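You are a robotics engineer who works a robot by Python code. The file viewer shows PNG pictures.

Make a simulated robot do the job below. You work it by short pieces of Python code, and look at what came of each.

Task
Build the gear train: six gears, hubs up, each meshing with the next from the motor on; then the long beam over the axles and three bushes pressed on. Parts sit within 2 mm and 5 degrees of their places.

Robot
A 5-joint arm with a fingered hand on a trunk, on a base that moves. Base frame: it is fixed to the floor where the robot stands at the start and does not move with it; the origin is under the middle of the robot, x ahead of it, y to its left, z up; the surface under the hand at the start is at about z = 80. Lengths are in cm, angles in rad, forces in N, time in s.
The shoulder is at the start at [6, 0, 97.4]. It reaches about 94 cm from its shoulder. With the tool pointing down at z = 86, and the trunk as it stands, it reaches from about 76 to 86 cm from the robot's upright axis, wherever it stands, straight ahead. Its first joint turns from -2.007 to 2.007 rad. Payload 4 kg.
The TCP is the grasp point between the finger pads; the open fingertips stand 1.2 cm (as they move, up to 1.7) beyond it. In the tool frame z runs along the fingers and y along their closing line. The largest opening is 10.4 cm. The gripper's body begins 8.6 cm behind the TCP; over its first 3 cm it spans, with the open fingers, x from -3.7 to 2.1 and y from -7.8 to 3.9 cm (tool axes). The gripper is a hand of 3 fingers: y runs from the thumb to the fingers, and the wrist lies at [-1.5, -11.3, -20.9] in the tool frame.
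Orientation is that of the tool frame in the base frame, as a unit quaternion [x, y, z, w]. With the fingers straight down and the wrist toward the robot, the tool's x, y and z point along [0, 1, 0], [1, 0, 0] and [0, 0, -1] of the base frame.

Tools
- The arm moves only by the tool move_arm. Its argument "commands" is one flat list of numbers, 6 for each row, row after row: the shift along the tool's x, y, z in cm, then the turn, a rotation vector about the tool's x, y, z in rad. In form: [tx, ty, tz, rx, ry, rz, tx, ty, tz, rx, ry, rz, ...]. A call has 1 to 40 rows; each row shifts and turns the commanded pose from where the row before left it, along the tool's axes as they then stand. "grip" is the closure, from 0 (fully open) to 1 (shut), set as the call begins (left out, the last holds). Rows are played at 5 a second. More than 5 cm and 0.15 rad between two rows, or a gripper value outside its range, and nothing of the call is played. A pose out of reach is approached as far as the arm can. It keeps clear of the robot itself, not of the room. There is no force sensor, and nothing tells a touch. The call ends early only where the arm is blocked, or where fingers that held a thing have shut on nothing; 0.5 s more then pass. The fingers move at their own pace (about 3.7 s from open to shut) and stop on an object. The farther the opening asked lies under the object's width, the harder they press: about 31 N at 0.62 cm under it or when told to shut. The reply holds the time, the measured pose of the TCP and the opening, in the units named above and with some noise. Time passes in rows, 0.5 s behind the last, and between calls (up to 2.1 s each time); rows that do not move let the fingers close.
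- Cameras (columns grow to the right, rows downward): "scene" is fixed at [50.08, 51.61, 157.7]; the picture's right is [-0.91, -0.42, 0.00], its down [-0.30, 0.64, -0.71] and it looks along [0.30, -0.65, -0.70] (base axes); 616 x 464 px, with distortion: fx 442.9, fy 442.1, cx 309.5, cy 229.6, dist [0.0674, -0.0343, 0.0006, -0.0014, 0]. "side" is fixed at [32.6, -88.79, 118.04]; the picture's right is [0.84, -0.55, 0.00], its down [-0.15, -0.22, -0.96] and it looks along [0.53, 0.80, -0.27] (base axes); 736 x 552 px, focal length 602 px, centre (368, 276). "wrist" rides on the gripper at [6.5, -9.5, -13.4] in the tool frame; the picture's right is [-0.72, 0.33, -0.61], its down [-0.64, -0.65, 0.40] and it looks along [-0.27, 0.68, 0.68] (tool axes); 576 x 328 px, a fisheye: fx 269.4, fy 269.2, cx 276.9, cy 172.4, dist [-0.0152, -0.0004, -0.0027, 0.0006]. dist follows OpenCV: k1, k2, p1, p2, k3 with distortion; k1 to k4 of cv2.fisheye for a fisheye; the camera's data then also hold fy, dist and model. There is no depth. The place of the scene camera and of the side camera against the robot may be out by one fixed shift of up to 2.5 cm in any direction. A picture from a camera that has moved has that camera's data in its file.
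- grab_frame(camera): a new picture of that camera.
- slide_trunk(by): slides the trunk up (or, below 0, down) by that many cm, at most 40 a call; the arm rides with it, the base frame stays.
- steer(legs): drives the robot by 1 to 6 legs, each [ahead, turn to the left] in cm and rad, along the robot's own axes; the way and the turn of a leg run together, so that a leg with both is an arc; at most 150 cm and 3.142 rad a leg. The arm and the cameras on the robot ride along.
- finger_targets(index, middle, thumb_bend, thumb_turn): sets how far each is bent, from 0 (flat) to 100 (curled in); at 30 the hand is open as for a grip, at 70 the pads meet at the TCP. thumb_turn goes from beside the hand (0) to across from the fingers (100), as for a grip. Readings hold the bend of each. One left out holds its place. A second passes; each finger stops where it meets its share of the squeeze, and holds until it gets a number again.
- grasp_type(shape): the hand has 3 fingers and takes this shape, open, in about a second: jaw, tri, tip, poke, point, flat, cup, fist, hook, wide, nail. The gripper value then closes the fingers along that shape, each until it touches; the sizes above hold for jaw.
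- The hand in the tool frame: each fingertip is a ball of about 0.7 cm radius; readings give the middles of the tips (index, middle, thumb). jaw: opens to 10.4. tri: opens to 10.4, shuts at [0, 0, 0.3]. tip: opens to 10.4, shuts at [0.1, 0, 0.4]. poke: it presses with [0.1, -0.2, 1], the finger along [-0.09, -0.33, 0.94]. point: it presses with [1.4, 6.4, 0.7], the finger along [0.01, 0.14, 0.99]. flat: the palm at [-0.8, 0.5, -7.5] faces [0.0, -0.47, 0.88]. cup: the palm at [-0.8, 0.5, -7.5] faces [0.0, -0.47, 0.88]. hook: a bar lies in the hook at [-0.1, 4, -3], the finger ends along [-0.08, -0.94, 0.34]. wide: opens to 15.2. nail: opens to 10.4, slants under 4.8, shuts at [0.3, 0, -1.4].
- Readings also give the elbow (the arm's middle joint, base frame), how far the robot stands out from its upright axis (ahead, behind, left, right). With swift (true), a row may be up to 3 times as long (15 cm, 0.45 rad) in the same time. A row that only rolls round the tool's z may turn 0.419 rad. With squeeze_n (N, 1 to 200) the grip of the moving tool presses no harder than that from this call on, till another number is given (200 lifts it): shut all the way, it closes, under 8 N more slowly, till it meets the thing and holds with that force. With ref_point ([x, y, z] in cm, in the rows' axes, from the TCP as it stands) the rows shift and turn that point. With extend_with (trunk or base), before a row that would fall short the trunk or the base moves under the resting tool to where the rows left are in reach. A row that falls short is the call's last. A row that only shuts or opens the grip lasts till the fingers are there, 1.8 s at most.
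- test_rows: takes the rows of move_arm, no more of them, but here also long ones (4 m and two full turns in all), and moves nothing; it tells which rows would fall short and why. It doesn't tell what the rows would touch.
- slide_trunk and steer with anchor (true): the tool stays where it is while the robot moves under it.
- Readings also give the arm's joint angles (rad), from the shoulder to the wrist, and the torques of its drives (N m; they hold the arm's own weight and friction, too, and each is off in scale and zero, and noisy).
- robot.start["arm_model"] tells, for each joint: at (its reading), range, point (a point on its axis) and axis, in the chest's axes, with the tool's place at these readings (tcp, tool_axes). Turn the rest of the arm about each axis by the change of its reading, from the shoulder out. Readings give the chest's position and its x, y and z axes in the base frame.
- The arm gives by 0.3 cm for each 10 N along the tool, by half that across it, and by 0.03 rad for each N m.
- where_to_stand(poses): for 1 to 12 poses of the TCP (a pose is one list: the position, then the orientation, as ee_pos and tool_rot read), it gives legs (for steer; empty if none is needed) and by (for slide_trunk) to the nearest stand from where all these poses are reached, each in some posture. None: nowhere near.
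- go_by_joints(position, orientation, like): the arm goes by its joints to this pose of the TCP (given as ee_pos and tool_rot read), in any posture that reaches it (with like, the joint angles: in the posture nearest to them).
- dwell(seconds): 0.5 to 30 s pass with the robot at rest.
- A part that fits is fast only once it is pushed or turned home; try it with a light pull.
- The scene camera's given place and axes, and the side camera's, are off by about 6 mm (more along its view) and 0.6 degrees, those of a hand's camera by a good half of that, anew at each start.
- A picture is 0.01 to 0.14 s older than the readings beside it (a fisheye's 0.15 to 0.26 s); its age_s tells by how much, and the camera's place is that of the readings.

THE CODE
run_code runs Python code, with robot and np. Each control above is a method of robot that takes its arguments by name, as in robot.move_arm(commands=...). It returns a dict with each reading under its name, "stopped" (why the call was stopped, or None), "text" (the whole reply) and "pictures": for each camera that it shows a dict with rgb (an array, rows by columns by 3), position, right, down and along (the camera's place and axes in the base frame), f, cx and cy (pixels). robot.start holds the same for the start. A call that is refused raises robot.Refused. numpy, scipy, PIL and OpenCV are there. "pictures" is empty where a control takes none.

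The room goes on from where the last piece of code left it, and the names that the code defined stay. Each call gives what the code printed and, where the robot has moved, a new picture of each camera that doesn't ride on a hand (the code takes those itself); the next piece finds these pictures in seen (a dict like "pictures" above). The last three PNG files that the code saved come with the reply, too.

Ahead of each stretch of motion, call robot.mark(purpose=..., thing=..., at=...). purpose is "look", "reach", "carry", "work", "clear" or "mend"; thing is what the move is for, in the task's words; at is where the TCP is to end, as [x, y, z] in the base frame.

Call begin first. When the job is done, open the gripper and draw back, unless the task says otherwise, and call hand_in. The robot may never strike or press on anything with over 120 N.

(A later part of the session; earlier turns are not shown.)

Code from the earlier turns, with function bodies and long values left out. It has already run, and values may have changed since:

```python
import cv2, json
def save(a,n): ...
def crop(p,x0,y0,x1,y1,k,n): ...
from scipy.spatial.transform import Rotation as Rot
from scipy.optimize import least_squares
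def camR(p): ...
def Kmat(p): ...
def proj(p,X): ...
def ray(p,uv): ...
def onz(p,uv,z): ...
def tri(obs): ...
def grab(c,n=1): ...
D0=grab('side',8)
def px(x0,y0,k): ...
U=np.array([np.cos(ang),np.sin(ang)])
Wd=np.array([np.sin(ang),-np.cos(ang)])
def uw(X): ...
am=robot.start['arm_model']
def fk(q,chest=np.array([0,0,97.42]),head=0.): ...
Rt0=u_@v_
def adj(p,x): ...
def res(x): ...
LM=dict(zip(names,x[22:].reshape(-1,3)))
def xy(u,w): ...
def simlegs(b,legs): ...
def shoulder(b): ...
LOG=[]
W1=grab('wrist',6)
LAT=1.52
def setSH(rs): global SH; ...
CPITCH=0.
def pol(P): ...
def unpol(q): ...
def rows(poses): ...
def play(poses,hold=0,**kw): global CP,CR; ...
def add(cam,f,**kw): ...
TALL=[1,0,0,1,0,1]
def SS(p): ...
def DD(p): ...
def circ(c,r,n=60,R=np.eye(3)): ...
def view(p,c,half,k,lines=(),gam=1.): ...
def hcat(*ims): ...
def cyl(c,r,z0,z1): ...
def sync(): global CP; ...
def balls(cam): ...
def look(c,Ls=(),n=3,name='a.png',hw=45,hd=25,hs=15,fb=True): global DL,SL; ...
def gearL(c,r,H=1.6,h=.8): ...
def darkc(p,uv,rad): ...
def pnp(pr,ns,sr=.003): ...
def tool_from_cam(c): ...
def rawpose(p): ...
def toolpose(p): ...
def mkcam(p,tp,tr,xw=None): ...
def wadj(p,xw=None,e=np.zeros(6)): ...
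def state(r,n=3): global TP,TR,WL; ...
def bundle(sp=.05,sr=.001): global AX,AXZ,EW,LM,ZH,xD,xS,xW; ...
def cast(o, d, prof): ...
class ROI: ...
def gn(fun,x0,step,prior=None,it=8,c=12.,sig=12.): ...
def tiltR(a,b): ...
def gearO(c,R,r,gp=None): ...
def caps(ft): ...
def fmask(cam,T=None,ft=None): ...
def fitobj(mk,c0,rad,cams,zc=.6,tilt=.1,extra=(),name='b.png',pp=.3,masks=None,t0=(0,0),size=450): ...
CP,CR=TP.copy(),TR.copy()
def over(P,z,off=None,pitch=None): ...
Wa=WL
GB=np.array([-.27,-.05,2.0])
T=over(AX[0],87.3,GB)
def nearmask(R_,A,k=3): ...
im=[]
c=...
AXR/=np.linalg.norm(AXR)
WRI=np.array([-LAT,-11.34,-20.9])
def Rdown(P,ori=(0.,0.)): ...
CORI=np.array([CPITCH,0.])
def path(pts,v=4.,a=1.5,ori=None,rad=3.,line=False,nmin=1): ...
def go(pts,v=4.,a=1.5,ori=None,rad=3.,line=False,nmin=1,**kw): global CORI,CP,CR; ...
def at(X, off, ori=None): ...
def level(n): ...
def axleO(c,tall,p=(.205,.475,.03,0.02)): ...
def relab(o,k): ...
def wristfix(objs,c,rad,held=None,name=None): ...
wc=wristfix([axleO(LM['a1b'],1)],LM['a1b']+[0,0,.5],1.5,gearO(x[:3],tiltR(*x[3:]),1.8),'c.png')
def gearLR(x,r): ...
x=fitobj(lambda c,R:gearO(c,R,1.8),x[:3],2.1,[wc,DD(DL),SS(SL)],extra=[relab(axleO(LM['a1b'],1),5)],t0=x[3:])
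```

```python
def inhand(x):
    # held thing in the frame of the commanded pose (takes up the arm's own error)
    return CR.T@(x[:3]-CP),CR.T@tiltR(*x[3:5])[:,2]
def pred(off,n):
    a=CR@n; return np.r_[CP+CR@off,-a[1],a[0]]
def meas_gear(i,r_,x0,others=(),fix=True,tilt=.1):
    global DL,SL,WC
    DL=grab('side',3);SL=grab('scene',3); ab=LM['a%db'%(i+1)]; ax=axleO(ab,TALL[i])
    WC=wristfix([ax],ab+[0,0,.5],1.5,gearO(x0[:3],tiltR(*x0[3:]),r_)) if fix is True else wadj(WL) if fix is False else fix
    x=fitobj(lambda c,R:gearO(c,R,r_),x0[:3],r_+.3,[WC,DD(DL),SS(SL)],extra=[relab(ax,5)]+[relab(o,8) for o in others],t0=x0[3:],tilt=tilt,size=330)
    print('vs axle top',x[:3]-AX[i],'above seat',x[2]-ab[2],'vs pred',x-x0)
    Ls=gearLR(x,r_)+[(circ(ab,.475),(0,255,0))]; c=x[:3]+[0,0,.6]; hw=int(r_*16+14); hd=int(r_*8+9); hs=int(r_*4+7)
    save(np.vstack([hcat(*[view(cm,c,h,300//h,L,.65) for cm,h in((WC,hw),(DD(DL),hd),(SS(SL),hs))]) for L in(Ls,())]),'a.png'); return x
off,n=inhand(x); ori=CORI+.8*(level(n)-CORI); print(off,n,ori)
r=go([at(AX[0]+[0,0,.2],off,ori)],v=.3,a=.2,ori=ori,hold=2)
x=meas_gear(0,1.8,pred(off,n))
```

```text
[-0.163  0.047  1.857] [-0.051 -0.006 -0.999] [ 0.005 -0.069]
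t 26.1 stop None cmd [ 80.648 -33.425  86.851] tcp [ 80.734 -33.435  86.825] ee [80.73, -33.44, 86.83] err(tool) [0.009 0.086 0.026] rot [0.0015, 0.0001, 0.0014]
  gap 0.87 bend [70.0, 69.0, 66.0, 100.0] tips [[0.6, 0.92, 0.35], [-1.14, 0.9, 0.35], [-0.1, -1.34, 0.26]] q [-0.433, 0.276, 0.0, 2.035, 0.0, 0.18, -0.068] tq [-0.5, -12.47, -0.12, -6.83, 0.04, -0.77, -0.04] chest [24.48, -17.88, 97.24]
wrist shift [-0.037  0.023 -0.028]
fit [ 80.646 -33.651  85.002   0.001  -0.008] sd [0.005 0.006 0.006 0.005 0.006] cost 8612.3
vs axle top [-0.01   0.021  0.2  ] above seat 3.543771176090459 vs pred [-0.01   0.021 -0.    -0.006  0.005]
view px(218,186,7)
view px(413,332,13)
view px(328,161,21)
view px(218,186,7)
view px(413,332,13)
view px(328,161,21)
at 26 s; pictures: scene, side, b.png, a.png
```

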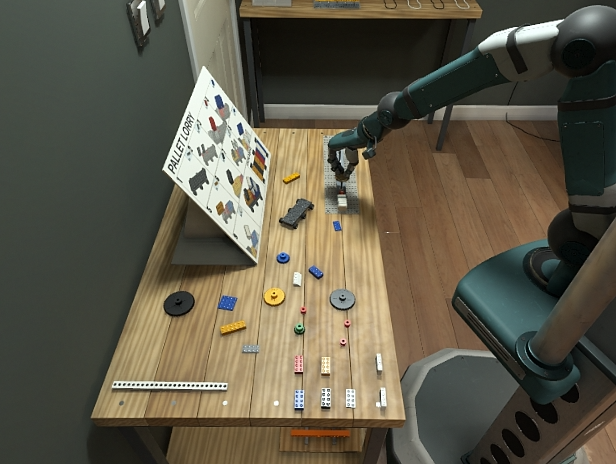

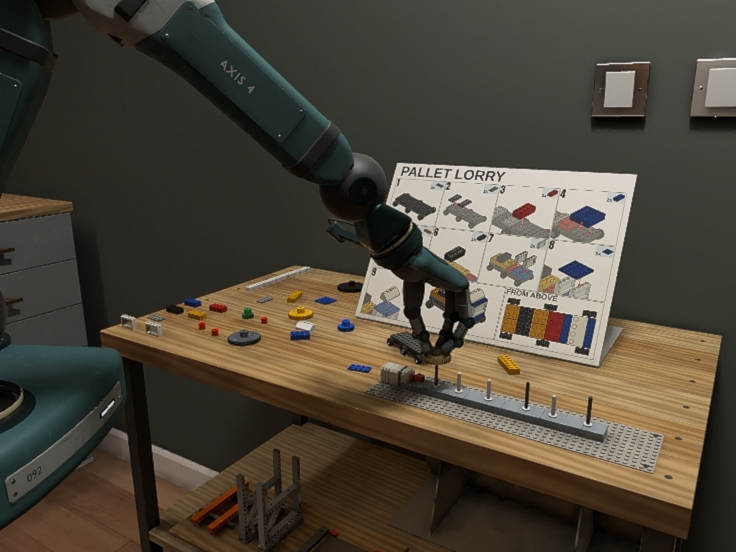

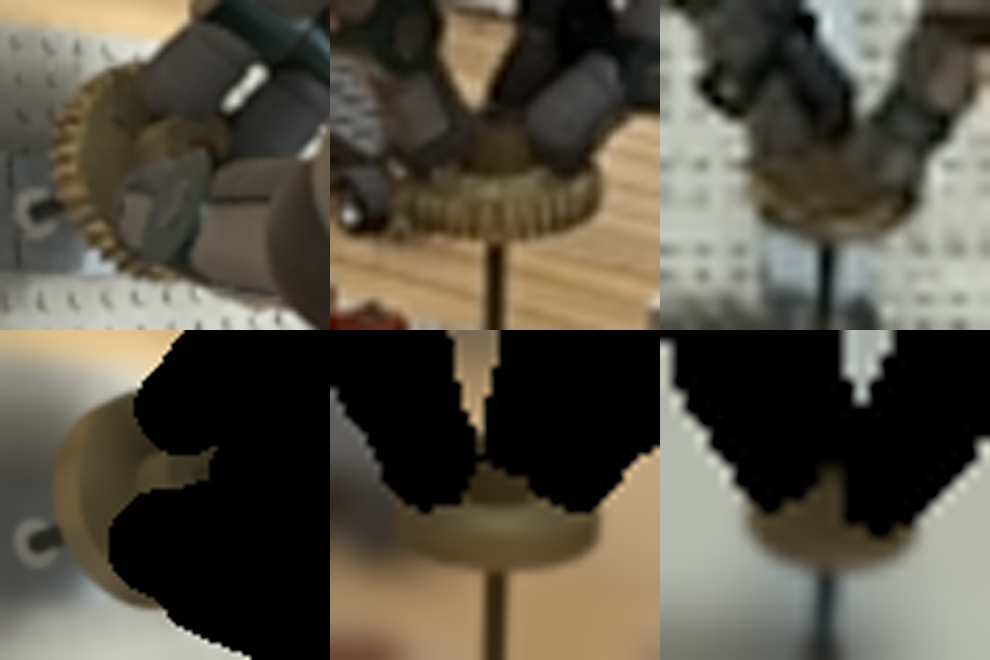

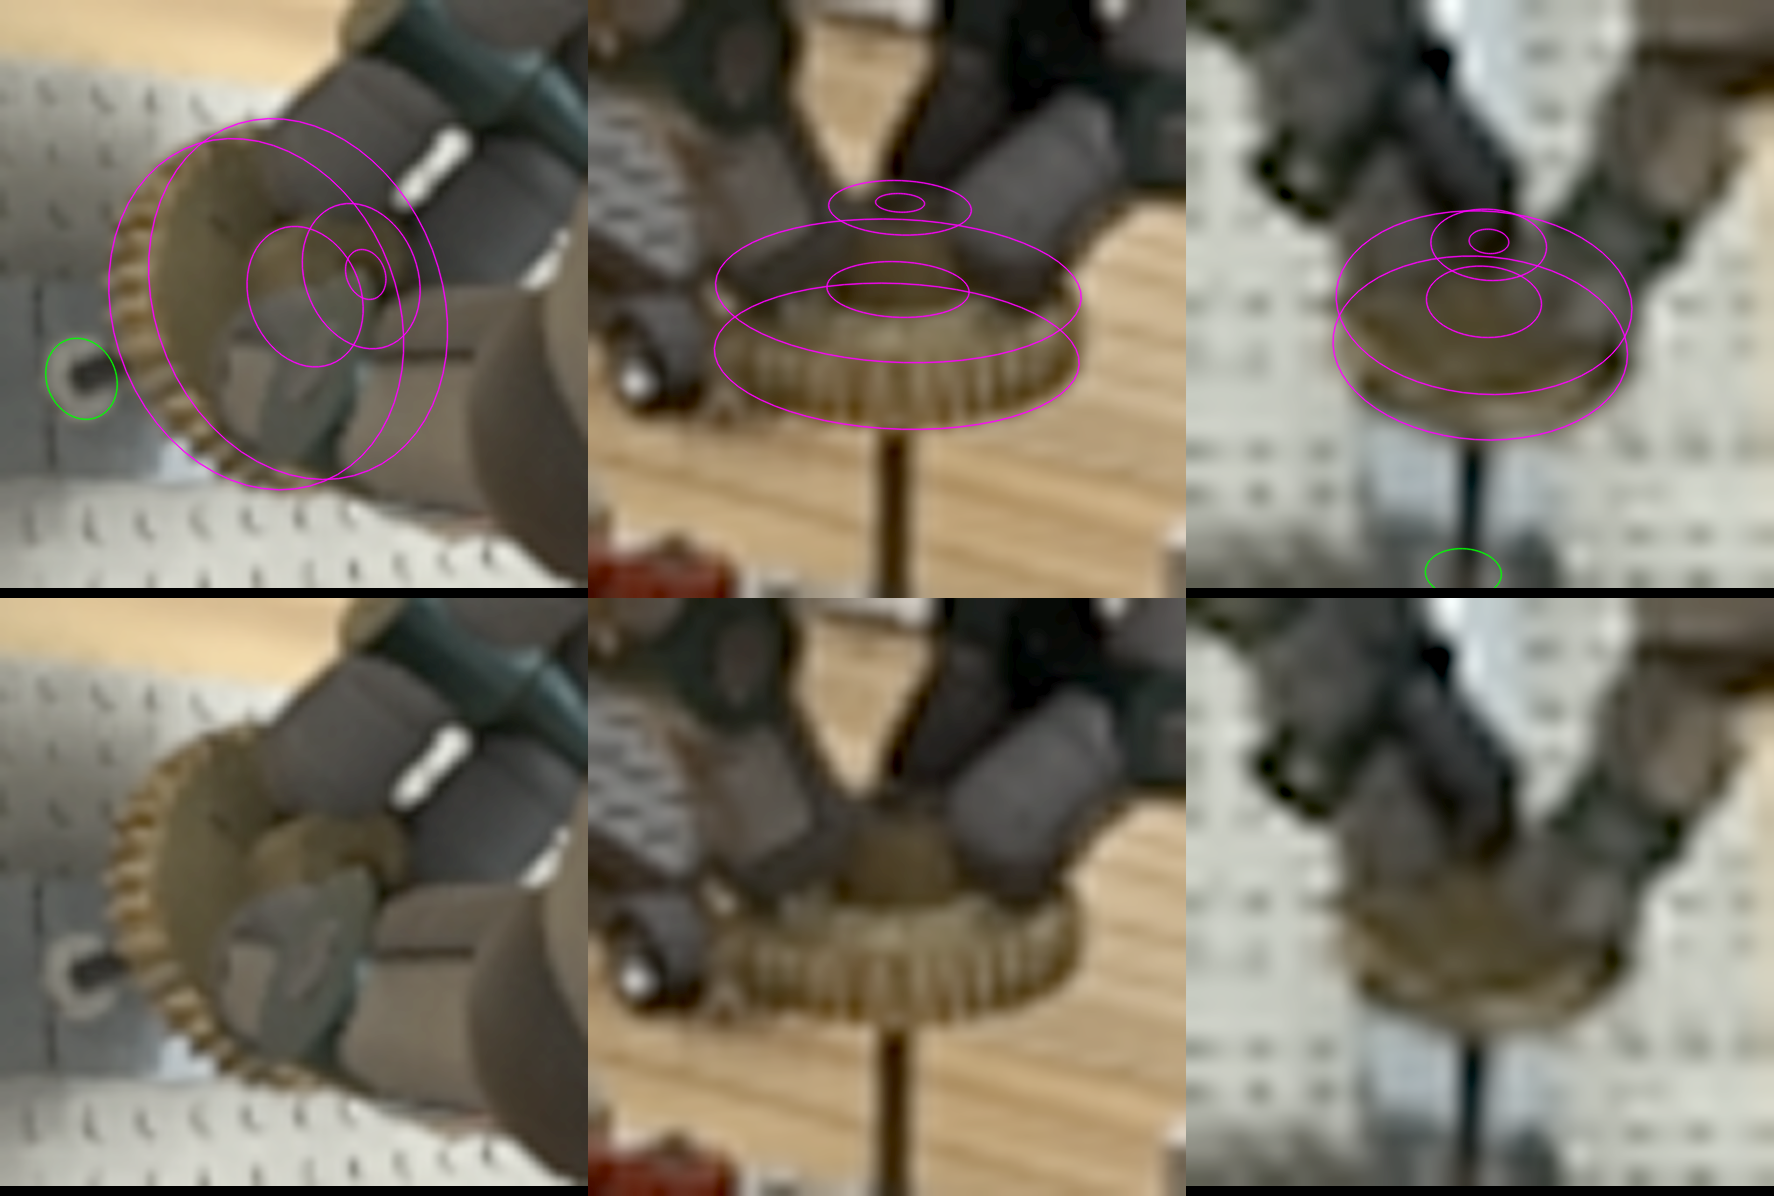

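```python
off,n=inhand(x)
r=go([at(AX[0]+[0,0,-.35],off)],v=.2,a=.2,hold=2)
x=meas_gear(0,1.8,pred(off,n))
```

```text
t 27.4 stop None cmd [ 80.658 -33.446  86.301] tcp [ 80.607 -33.441  86.431] ee [80.57, -33.42, 86.46] err(tool) [-0.011 -0.05  -0.13 ] rot [0.0003, 0.0005, 0.0006]
  gap 0.87 bend [69.0, 69.0, 66.0, 100.0] tips [[0.6, 0.92, 0.35], [-1.14, 0.9, 0.35], [-0.1, -1.34, 0.26]] q [-0.433, 0.284, 0.0, 2.04, 0.0, 0.166, -0.068] tq [0.11, -13.11, -0.16, -5.95, 0.06, -0.52, -0.02] chest [24.5, -17.88, 97.24]
wrist shift [ 0.018  0.022 -0.003]
fit [ 80.668 -33.702  84.503  -0.013  -0.05 ] sd [0.005 0.007 0.007 0.006 0.006] cost 8538.8
vs axle top [ 0.012 -0.031 -0.299] above seat 3.04458284394768 vs pred [ 0.012 -0.031  0.051 -0.014 -0.042]
view px(218,186,7)
view px(414,336,13)
view px(328,163,21)
view px(218,186,7)
view px(414,336,13)
view px(328,163,21)
at 27 s; pictures: scene, side, b.png, a.png
```

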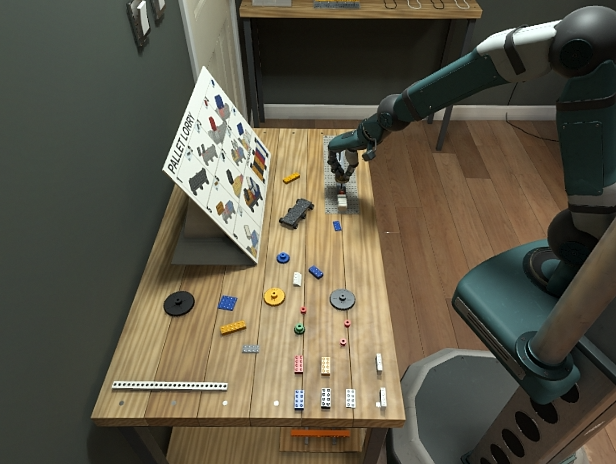

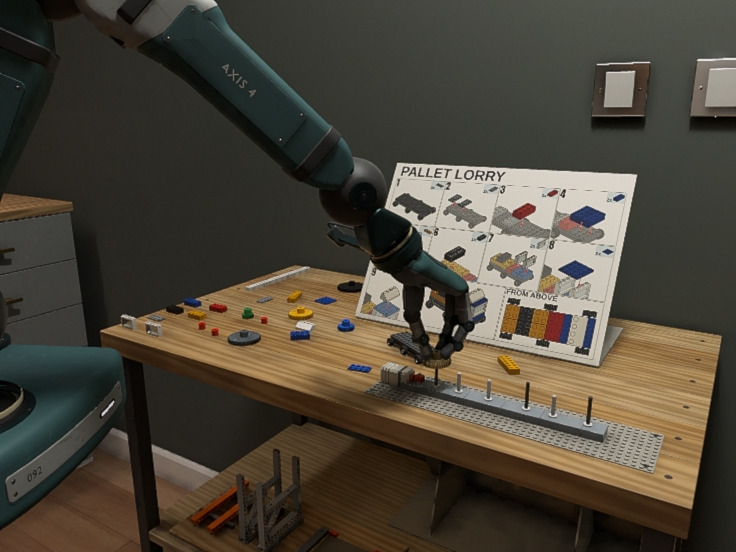

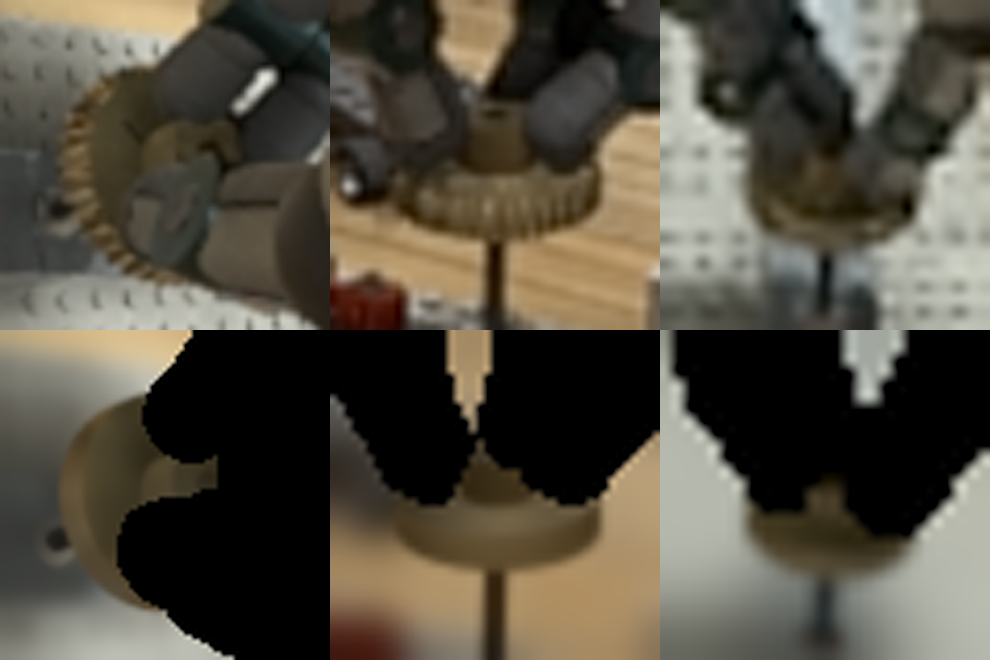

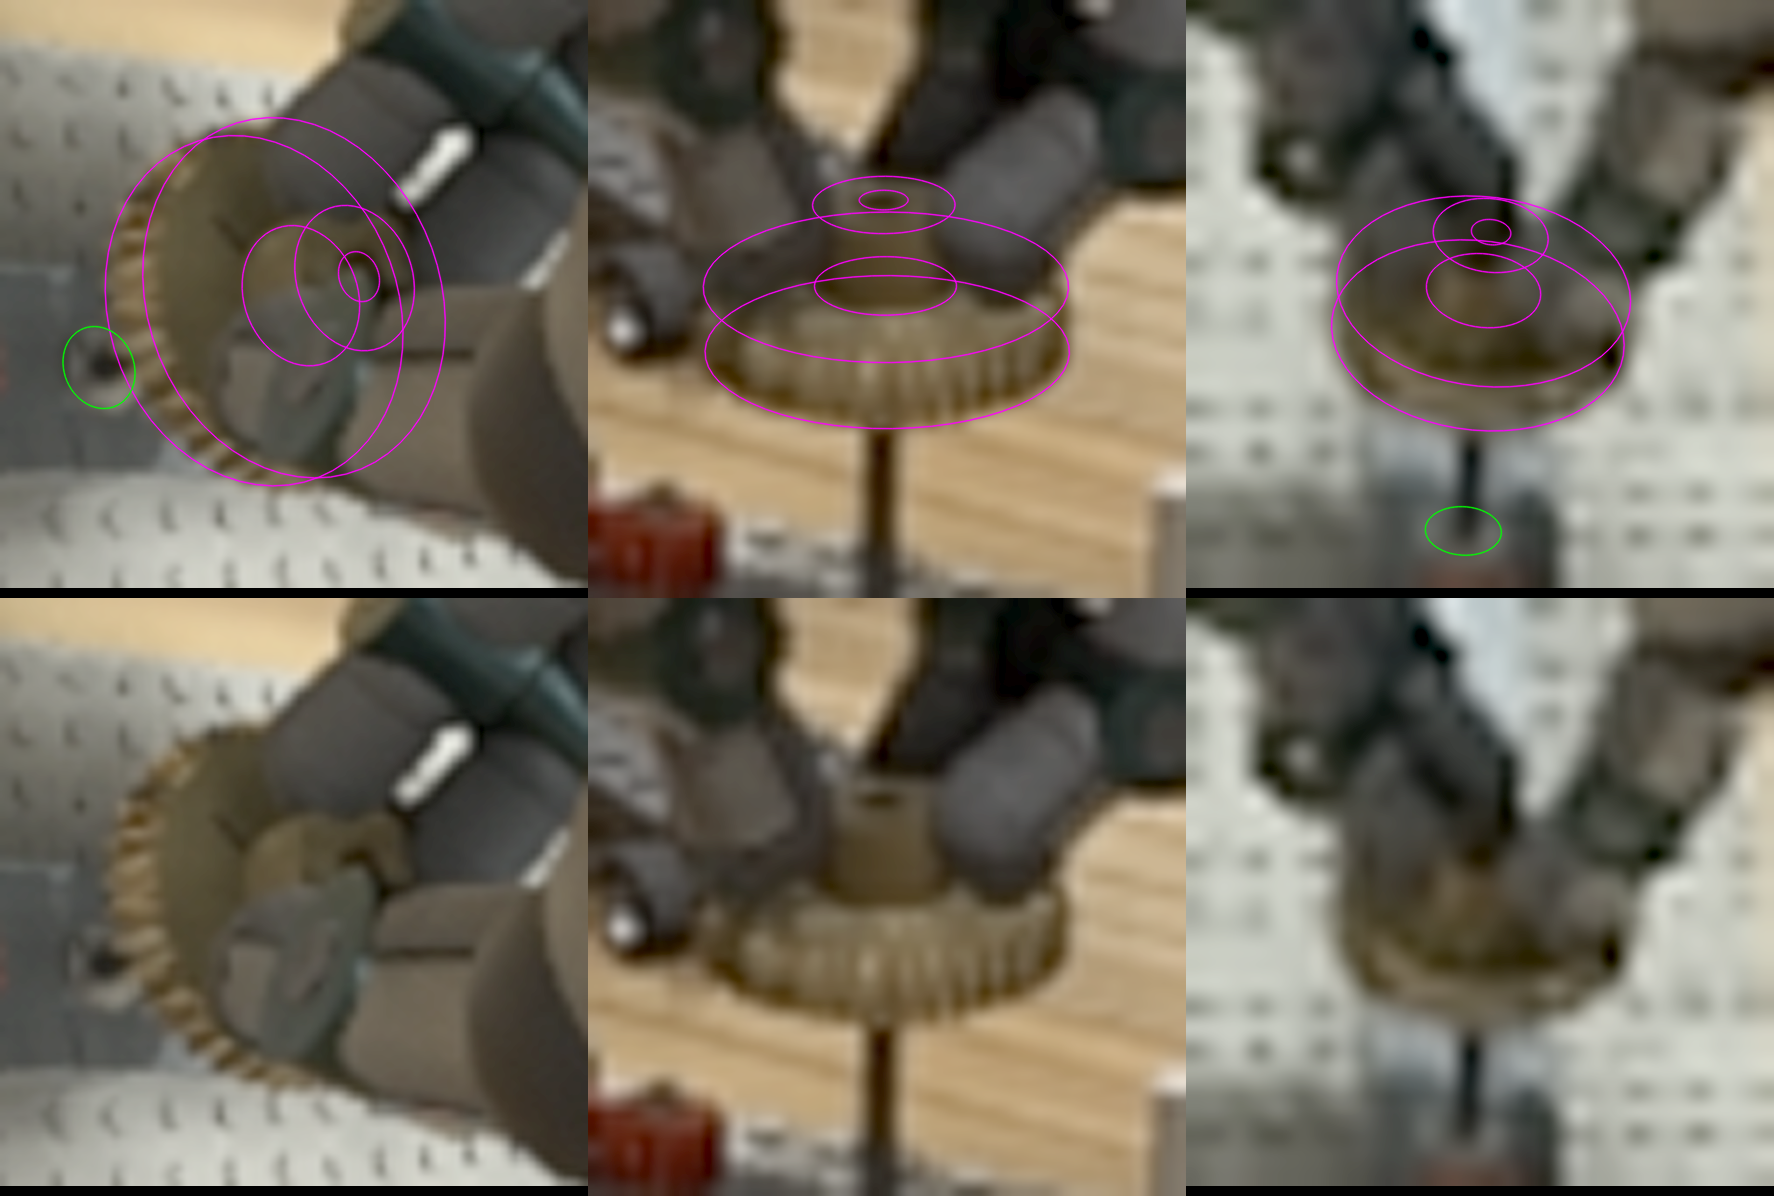

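```python
r=go([at(LM['a1b']+[0,0,1.0],off)],v=.35,a=.2,hold=1)
x=meas_gear(0,1.8,pred(off,n),fix=False)
```

```text
t 29.7 stop None cmd [ 80.658 -33.446  84.307] tcp [ 80.589 -33.456  84.367] ee [80.56, -33.42, 84.36] err(tool) [-0.026 -0.065 -0.059] rot [0.0011, -0.0004, 0.0005]
  gap 0.89 bend [69.0, 69.0, 66.0, 100.0] tips [[0.56, 0.95, 0.32], [-1.13, 0.89, 0.38], [-0.2, -1.28, 0.18]] q [-0.431, 0.321, 0.0, 2.058, 0.0, 0.112, -0.07] tq [-0.05, -12.87, -0.09, -5.37, 0.05, -0.19, 0.01] chest [24.5, -17.88, 97.24]
fit [ 80.626 -33.757  82.427  -0.011   0.037] sd [0.007 0.009 0.009 0.007 0.008] cost 8860.8
vs axle top [-0.029 -0.085 -2.375] above seat 0.9684027198201051 vs pred [-0.029 -0.085 -0.032 -0.013  0.045]
view px(218,186,7)
view px(413,351,13)
view px(327,169,21)
view px(218,186,7)
view px(413,351,13)
view px(327,169,21)
at 30 s; pictures: scene, side, b.png, a.png
```

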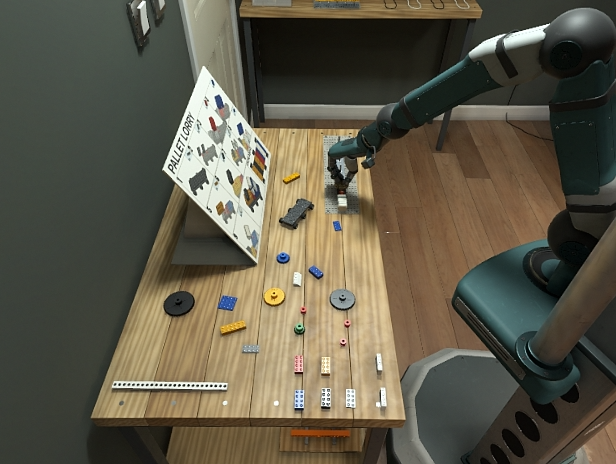

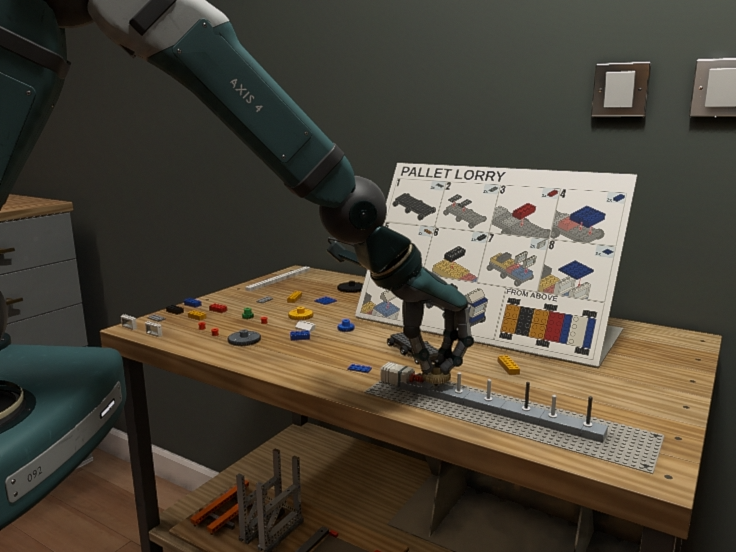

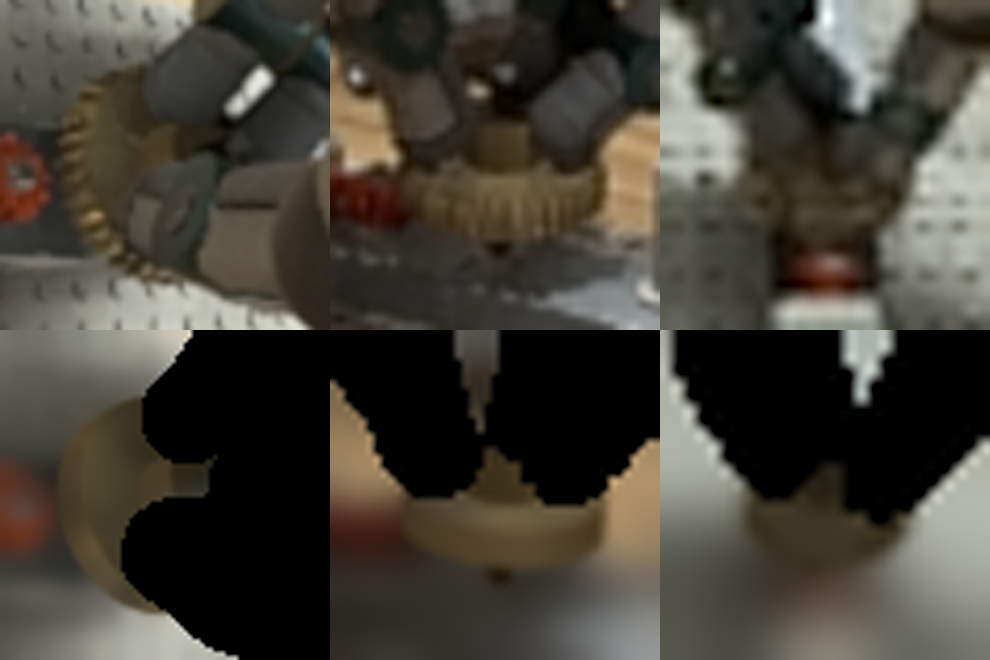

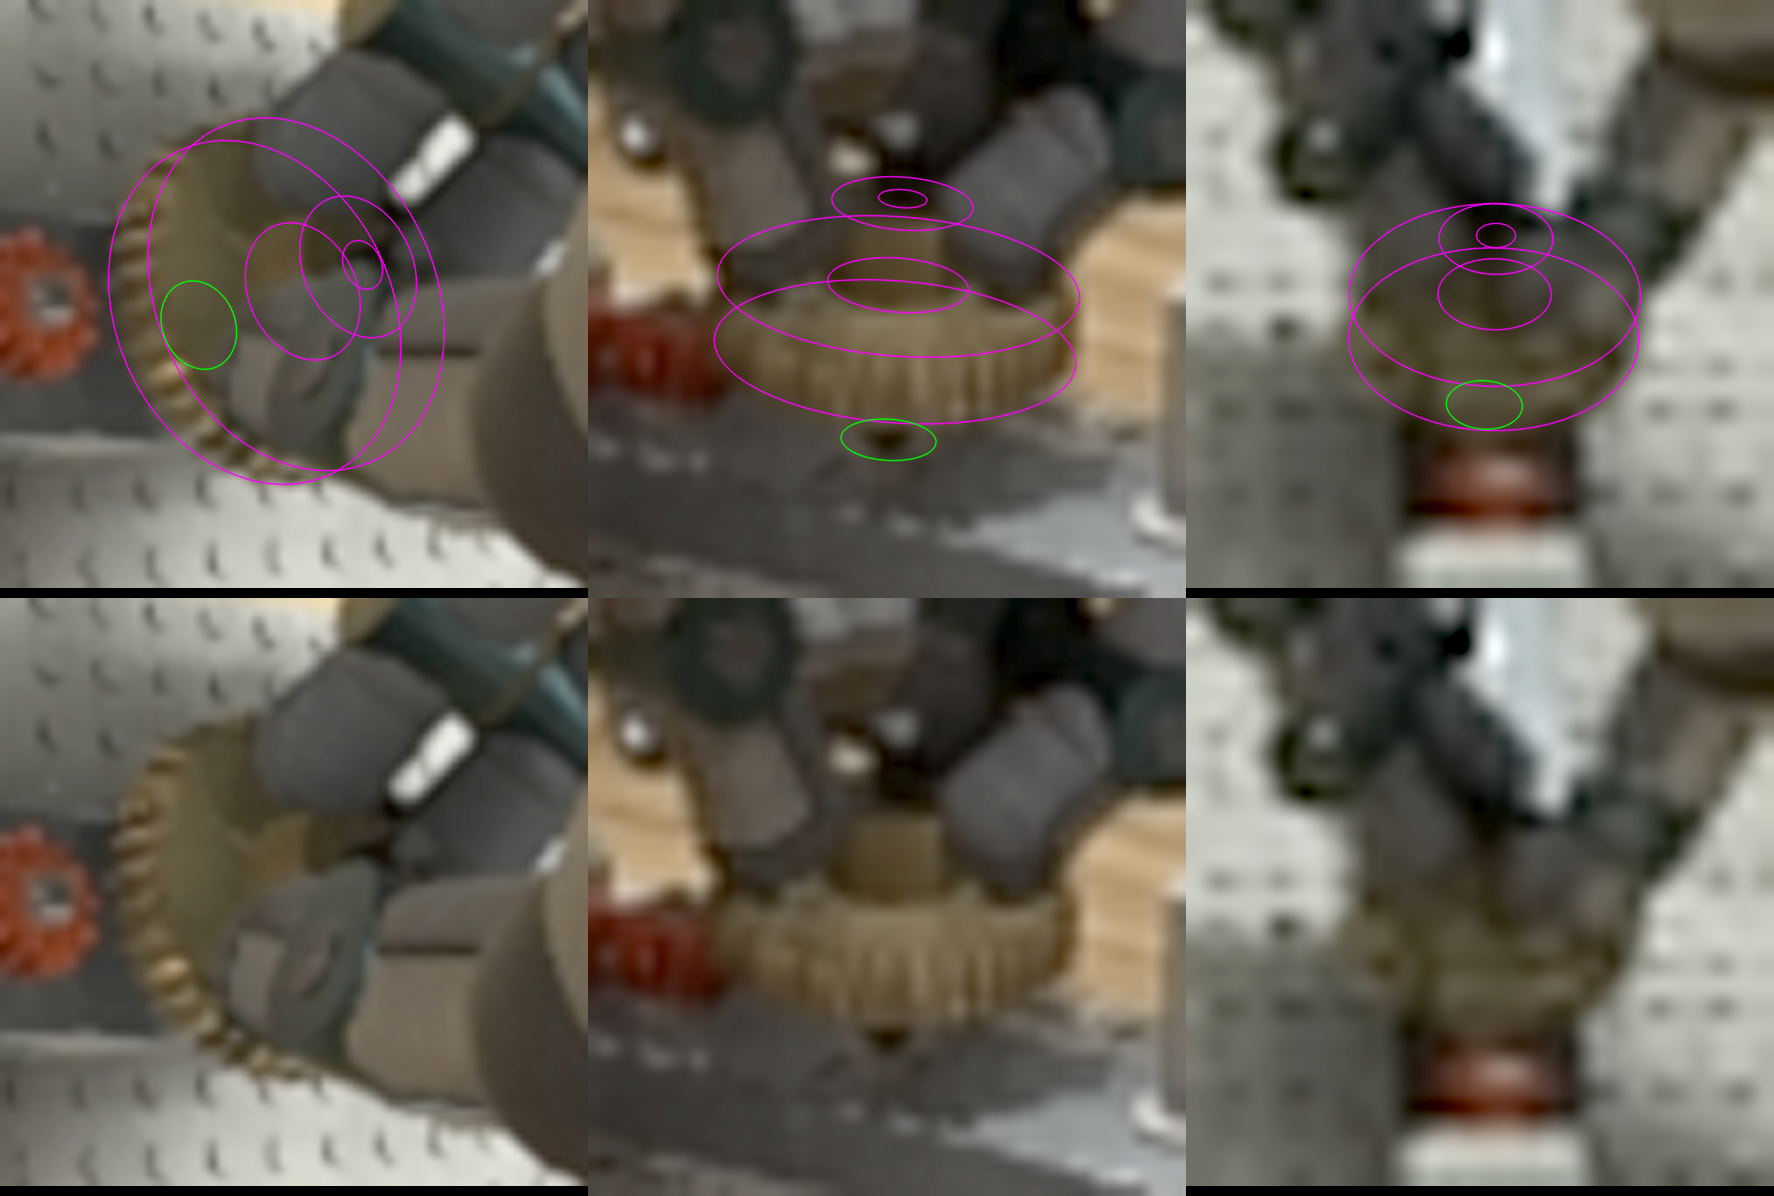

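```python
r=go([at(LM['a1b']+[0,0,-.08],off)+CR[:,1]*.04],v=.2,a=.2,hold=1)
x=meas_gear(0,1.8,pred(off,n),fix=False)
```

```text
t 31.8 stop None cmd [ 80.697 -33.454  83.227] tcp [ 80.702 -33.455  83.411] ee [80.69, -33.48, 83.41] err(tool) [-0.009  0.006 -0.184] rot [0.0015, 0.0003, 0.0005]
  gap 0.69 bend [70.0, 69.0, 67.0, 100.0] tips [[0.63, 0.87, 0.3], [-1.12, 0.77, 0.37], [-0.15, -1.25, 0.3]] q [-0.433, 0.342, 0.0, 2.061, 0.0, 0.087, -0.068] tq [-0.33, -11.5, 0.07, -4.84, 0.05, -0.22, 0.0] chest [24.48, -17.88, 97.24]
fit [ 80.651 -33.804  81.42   -0.044   0.061] sd [0.007 0.012 0.01  0.008 0.008] cost 8674.7
vs axle top [-0.005 -0.132 -3.383] above seat -0.03888133536257499 vs pred [-0.044 -0.125  0.041 -0.046  0.069]
view px(217,188,7)
view px(413,358,13)
view px(327,172,21)
view px(217,188,7)
view px(413,358,13)
view px(327,172,21)
at 32 s; pictures: scene, side, b.png, a.png
```

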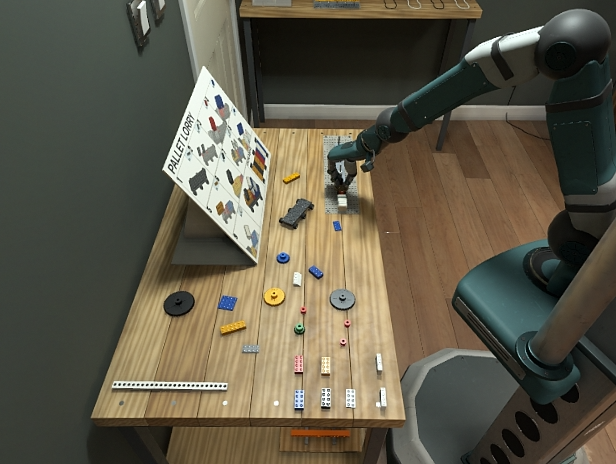

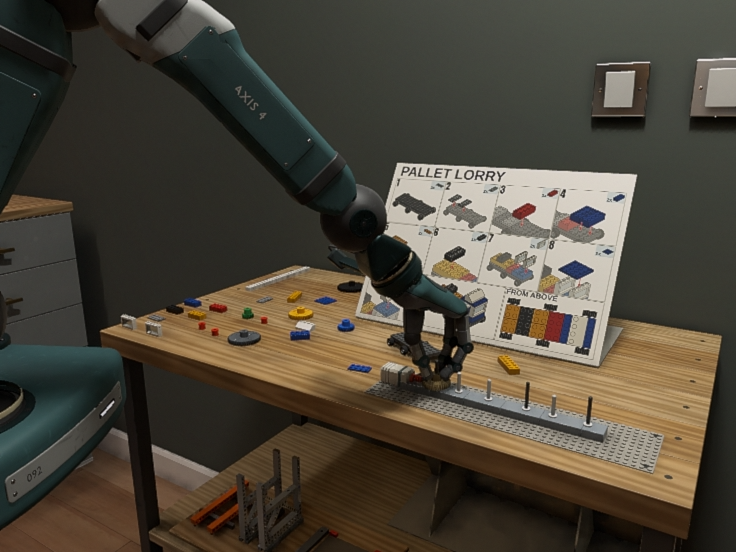

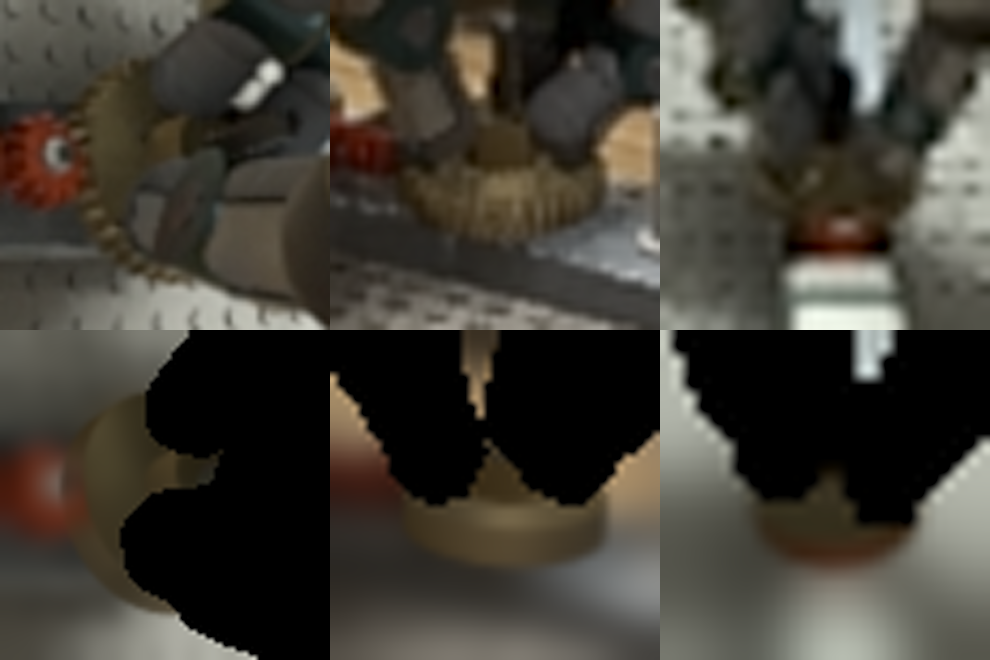

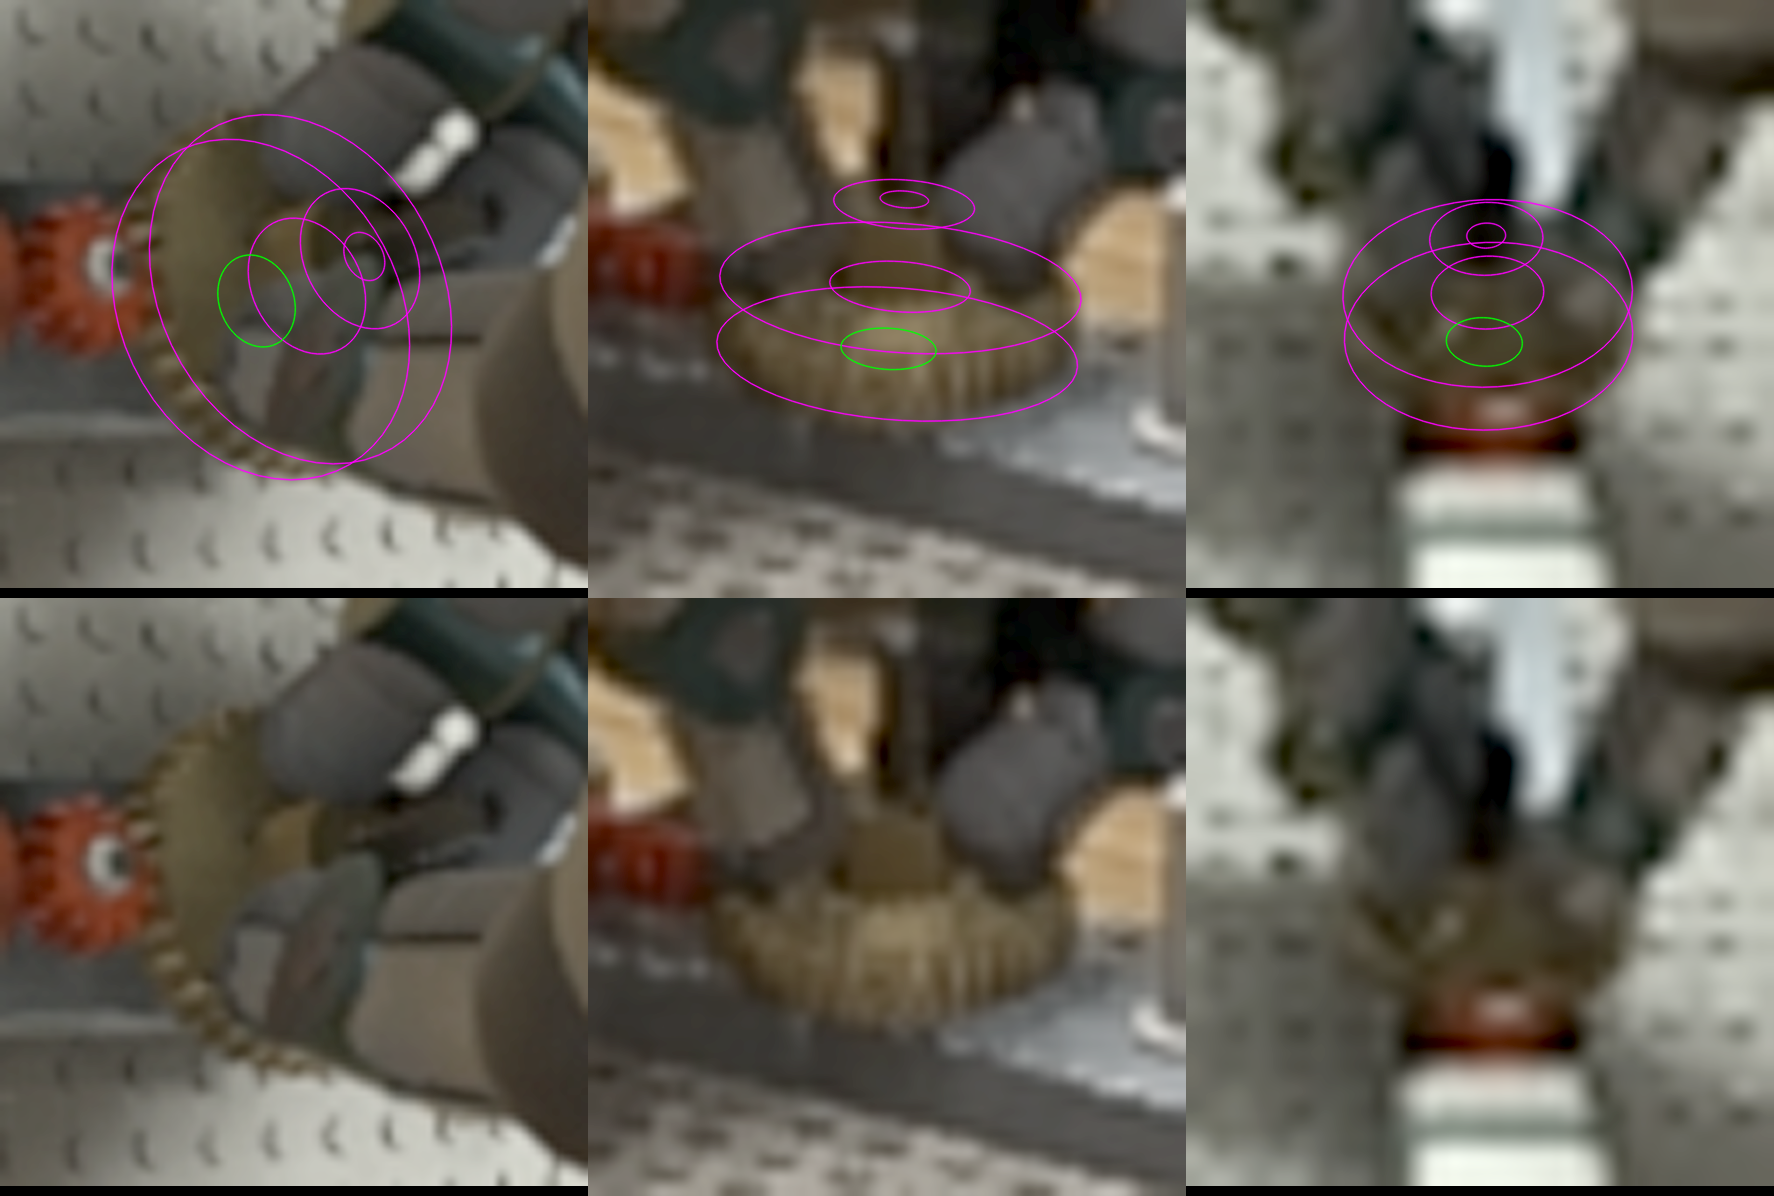

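```python
GORI=np.array([0.045,0.]); HUB=np.array([-0.27,0.0,0.4]); OPEN=0.855
def gpos(P,z,ori=None,off=None):
    ori=GORI if ori is None else ori; T=at([P[0],P[1],z],HUB if off is None else off,ori); T[2]=z; return T
def release_and_go(thing,nxt,P,zup=87.3,zh=83.1,ori=None,off=None,grip=None,via=None):
    ori=GORI if ori is None else ori
    robot.mark(purpose='clear',thing=thing,at=[CP[0],CP[1],zup-1.2])
    play([(CP.copy(),CR.copy())]*2+path([[CP[0],CP[1],zup-1.2]],v=1.2,a=.6),grip=OPEN if grip is None else grip)
    if LOG[-1]['stopped']: return
    T=gpos(P,zh,ori,off)
    robot.mark(purpose='reach',thing=nxt,at=gpos(P,82.0,ori,off).tolist())
    d=T-CP; d[2]=0; d/=np.linalg.norm(d)
    go([CP+d*1.5+[0,0,2.]]+(via or [])+[T-d*.7+[0,0,3.],T],v=3.5,a=1.2,rad=2.5,ori=ori,hold=2,line=True)
def meas_table(n_,r_,c=None):
    global DL,SL
    DL=grab('side',2);SL=grab('scene',2); c=np.r_[LM[n_][:2],80.02] if c is None else c
    w=wadj(WL); x=fitobj(lambda c,R:gearO(c,R,r_),c,r_+.3,[w],tilt=.001,pp=[.3,.3,.002],size=330)
    print('moved by',x[:3]-c,'hub in tool',TR.T@(x[:3]+[0,0,TP[2]-.4-x[2]]-TP))
    look(x[:3]+[0,0,1.],gearLR(x,r_),n=1,hw=max(45,int(r_*16+10))); return x[:3]
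release_and_go('first gear (tan)','second gear (blue)',LM['blue'])
g=meas_table('blue',1.4)
save(view(DD(DL),LM['a2b']+[0,0,1],(60,25),10,gearLR(np.r_[LM['a1b'],0,0],1.8)),'c.png')
```

```text
t 34.0 stop None cmd [ 80.697 -33.454  86.1  ] tcp [ 80.553 -33.441  86.085] ee [80.56, -33.43, 86.06] err(tool) [-0.015 -0.143  0.015] rot [0.0012, -0.0001, 0.0009]
  gap 1.54 bend [64.0, 65.0, 64.0, 100.0] tips [[0.61, 1.43, 0.45], [-1.11, 1.41, 0.4], [0.06, -1.52, 0.33]] q [-0.431, 0.286, 0.0, 2.046, 0.0, 0.159, -0.07] tq [-0.42, -13.4, -0.24, -6.56, 0.06, -0.6, 0.06] chest [24.49, -17.88, 97.24]
t 36.9 stop None cmd [83.636 -5.932 83.1  ] tcp [83.708 -6.14  83.18 ] ee [83.71, -6.2, 83.18] err(tool) [-0.219  0.022 -0.079] rot [-0.0009, -0.0012, 0.0003]
  gap 1.54 bend [64.0, 65.0, 64.0, 100.0] tips [[0.61, 1.43, 0.45], [-1.11, 1.41, 0.4], [0.06, -1.52, 0.33]] q [-0.934, 0.422, 0.0, 1.962, 0.0, 0.066, -0.002] tq [-0.2, -15.27, -0.29, -5.89, 0.04, -0.73, 0.02] chest [24.48, -17.88, 97.24]
fit [83.806 -6.331 80.021 -0.     0.   ] sd [0.004 0.004 0.002 0.001 0.001] cost 1205.3
moved by [ 0.085 -0.142  0.001] hub in tool [-0.209  0.029  0.402]
view px(207,187,6)
view px(321,299,12)
view px(268,241,20)
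view px(399,358,10)
at 37 s; pictures: scene, side, b.png, a.png, c.png
```

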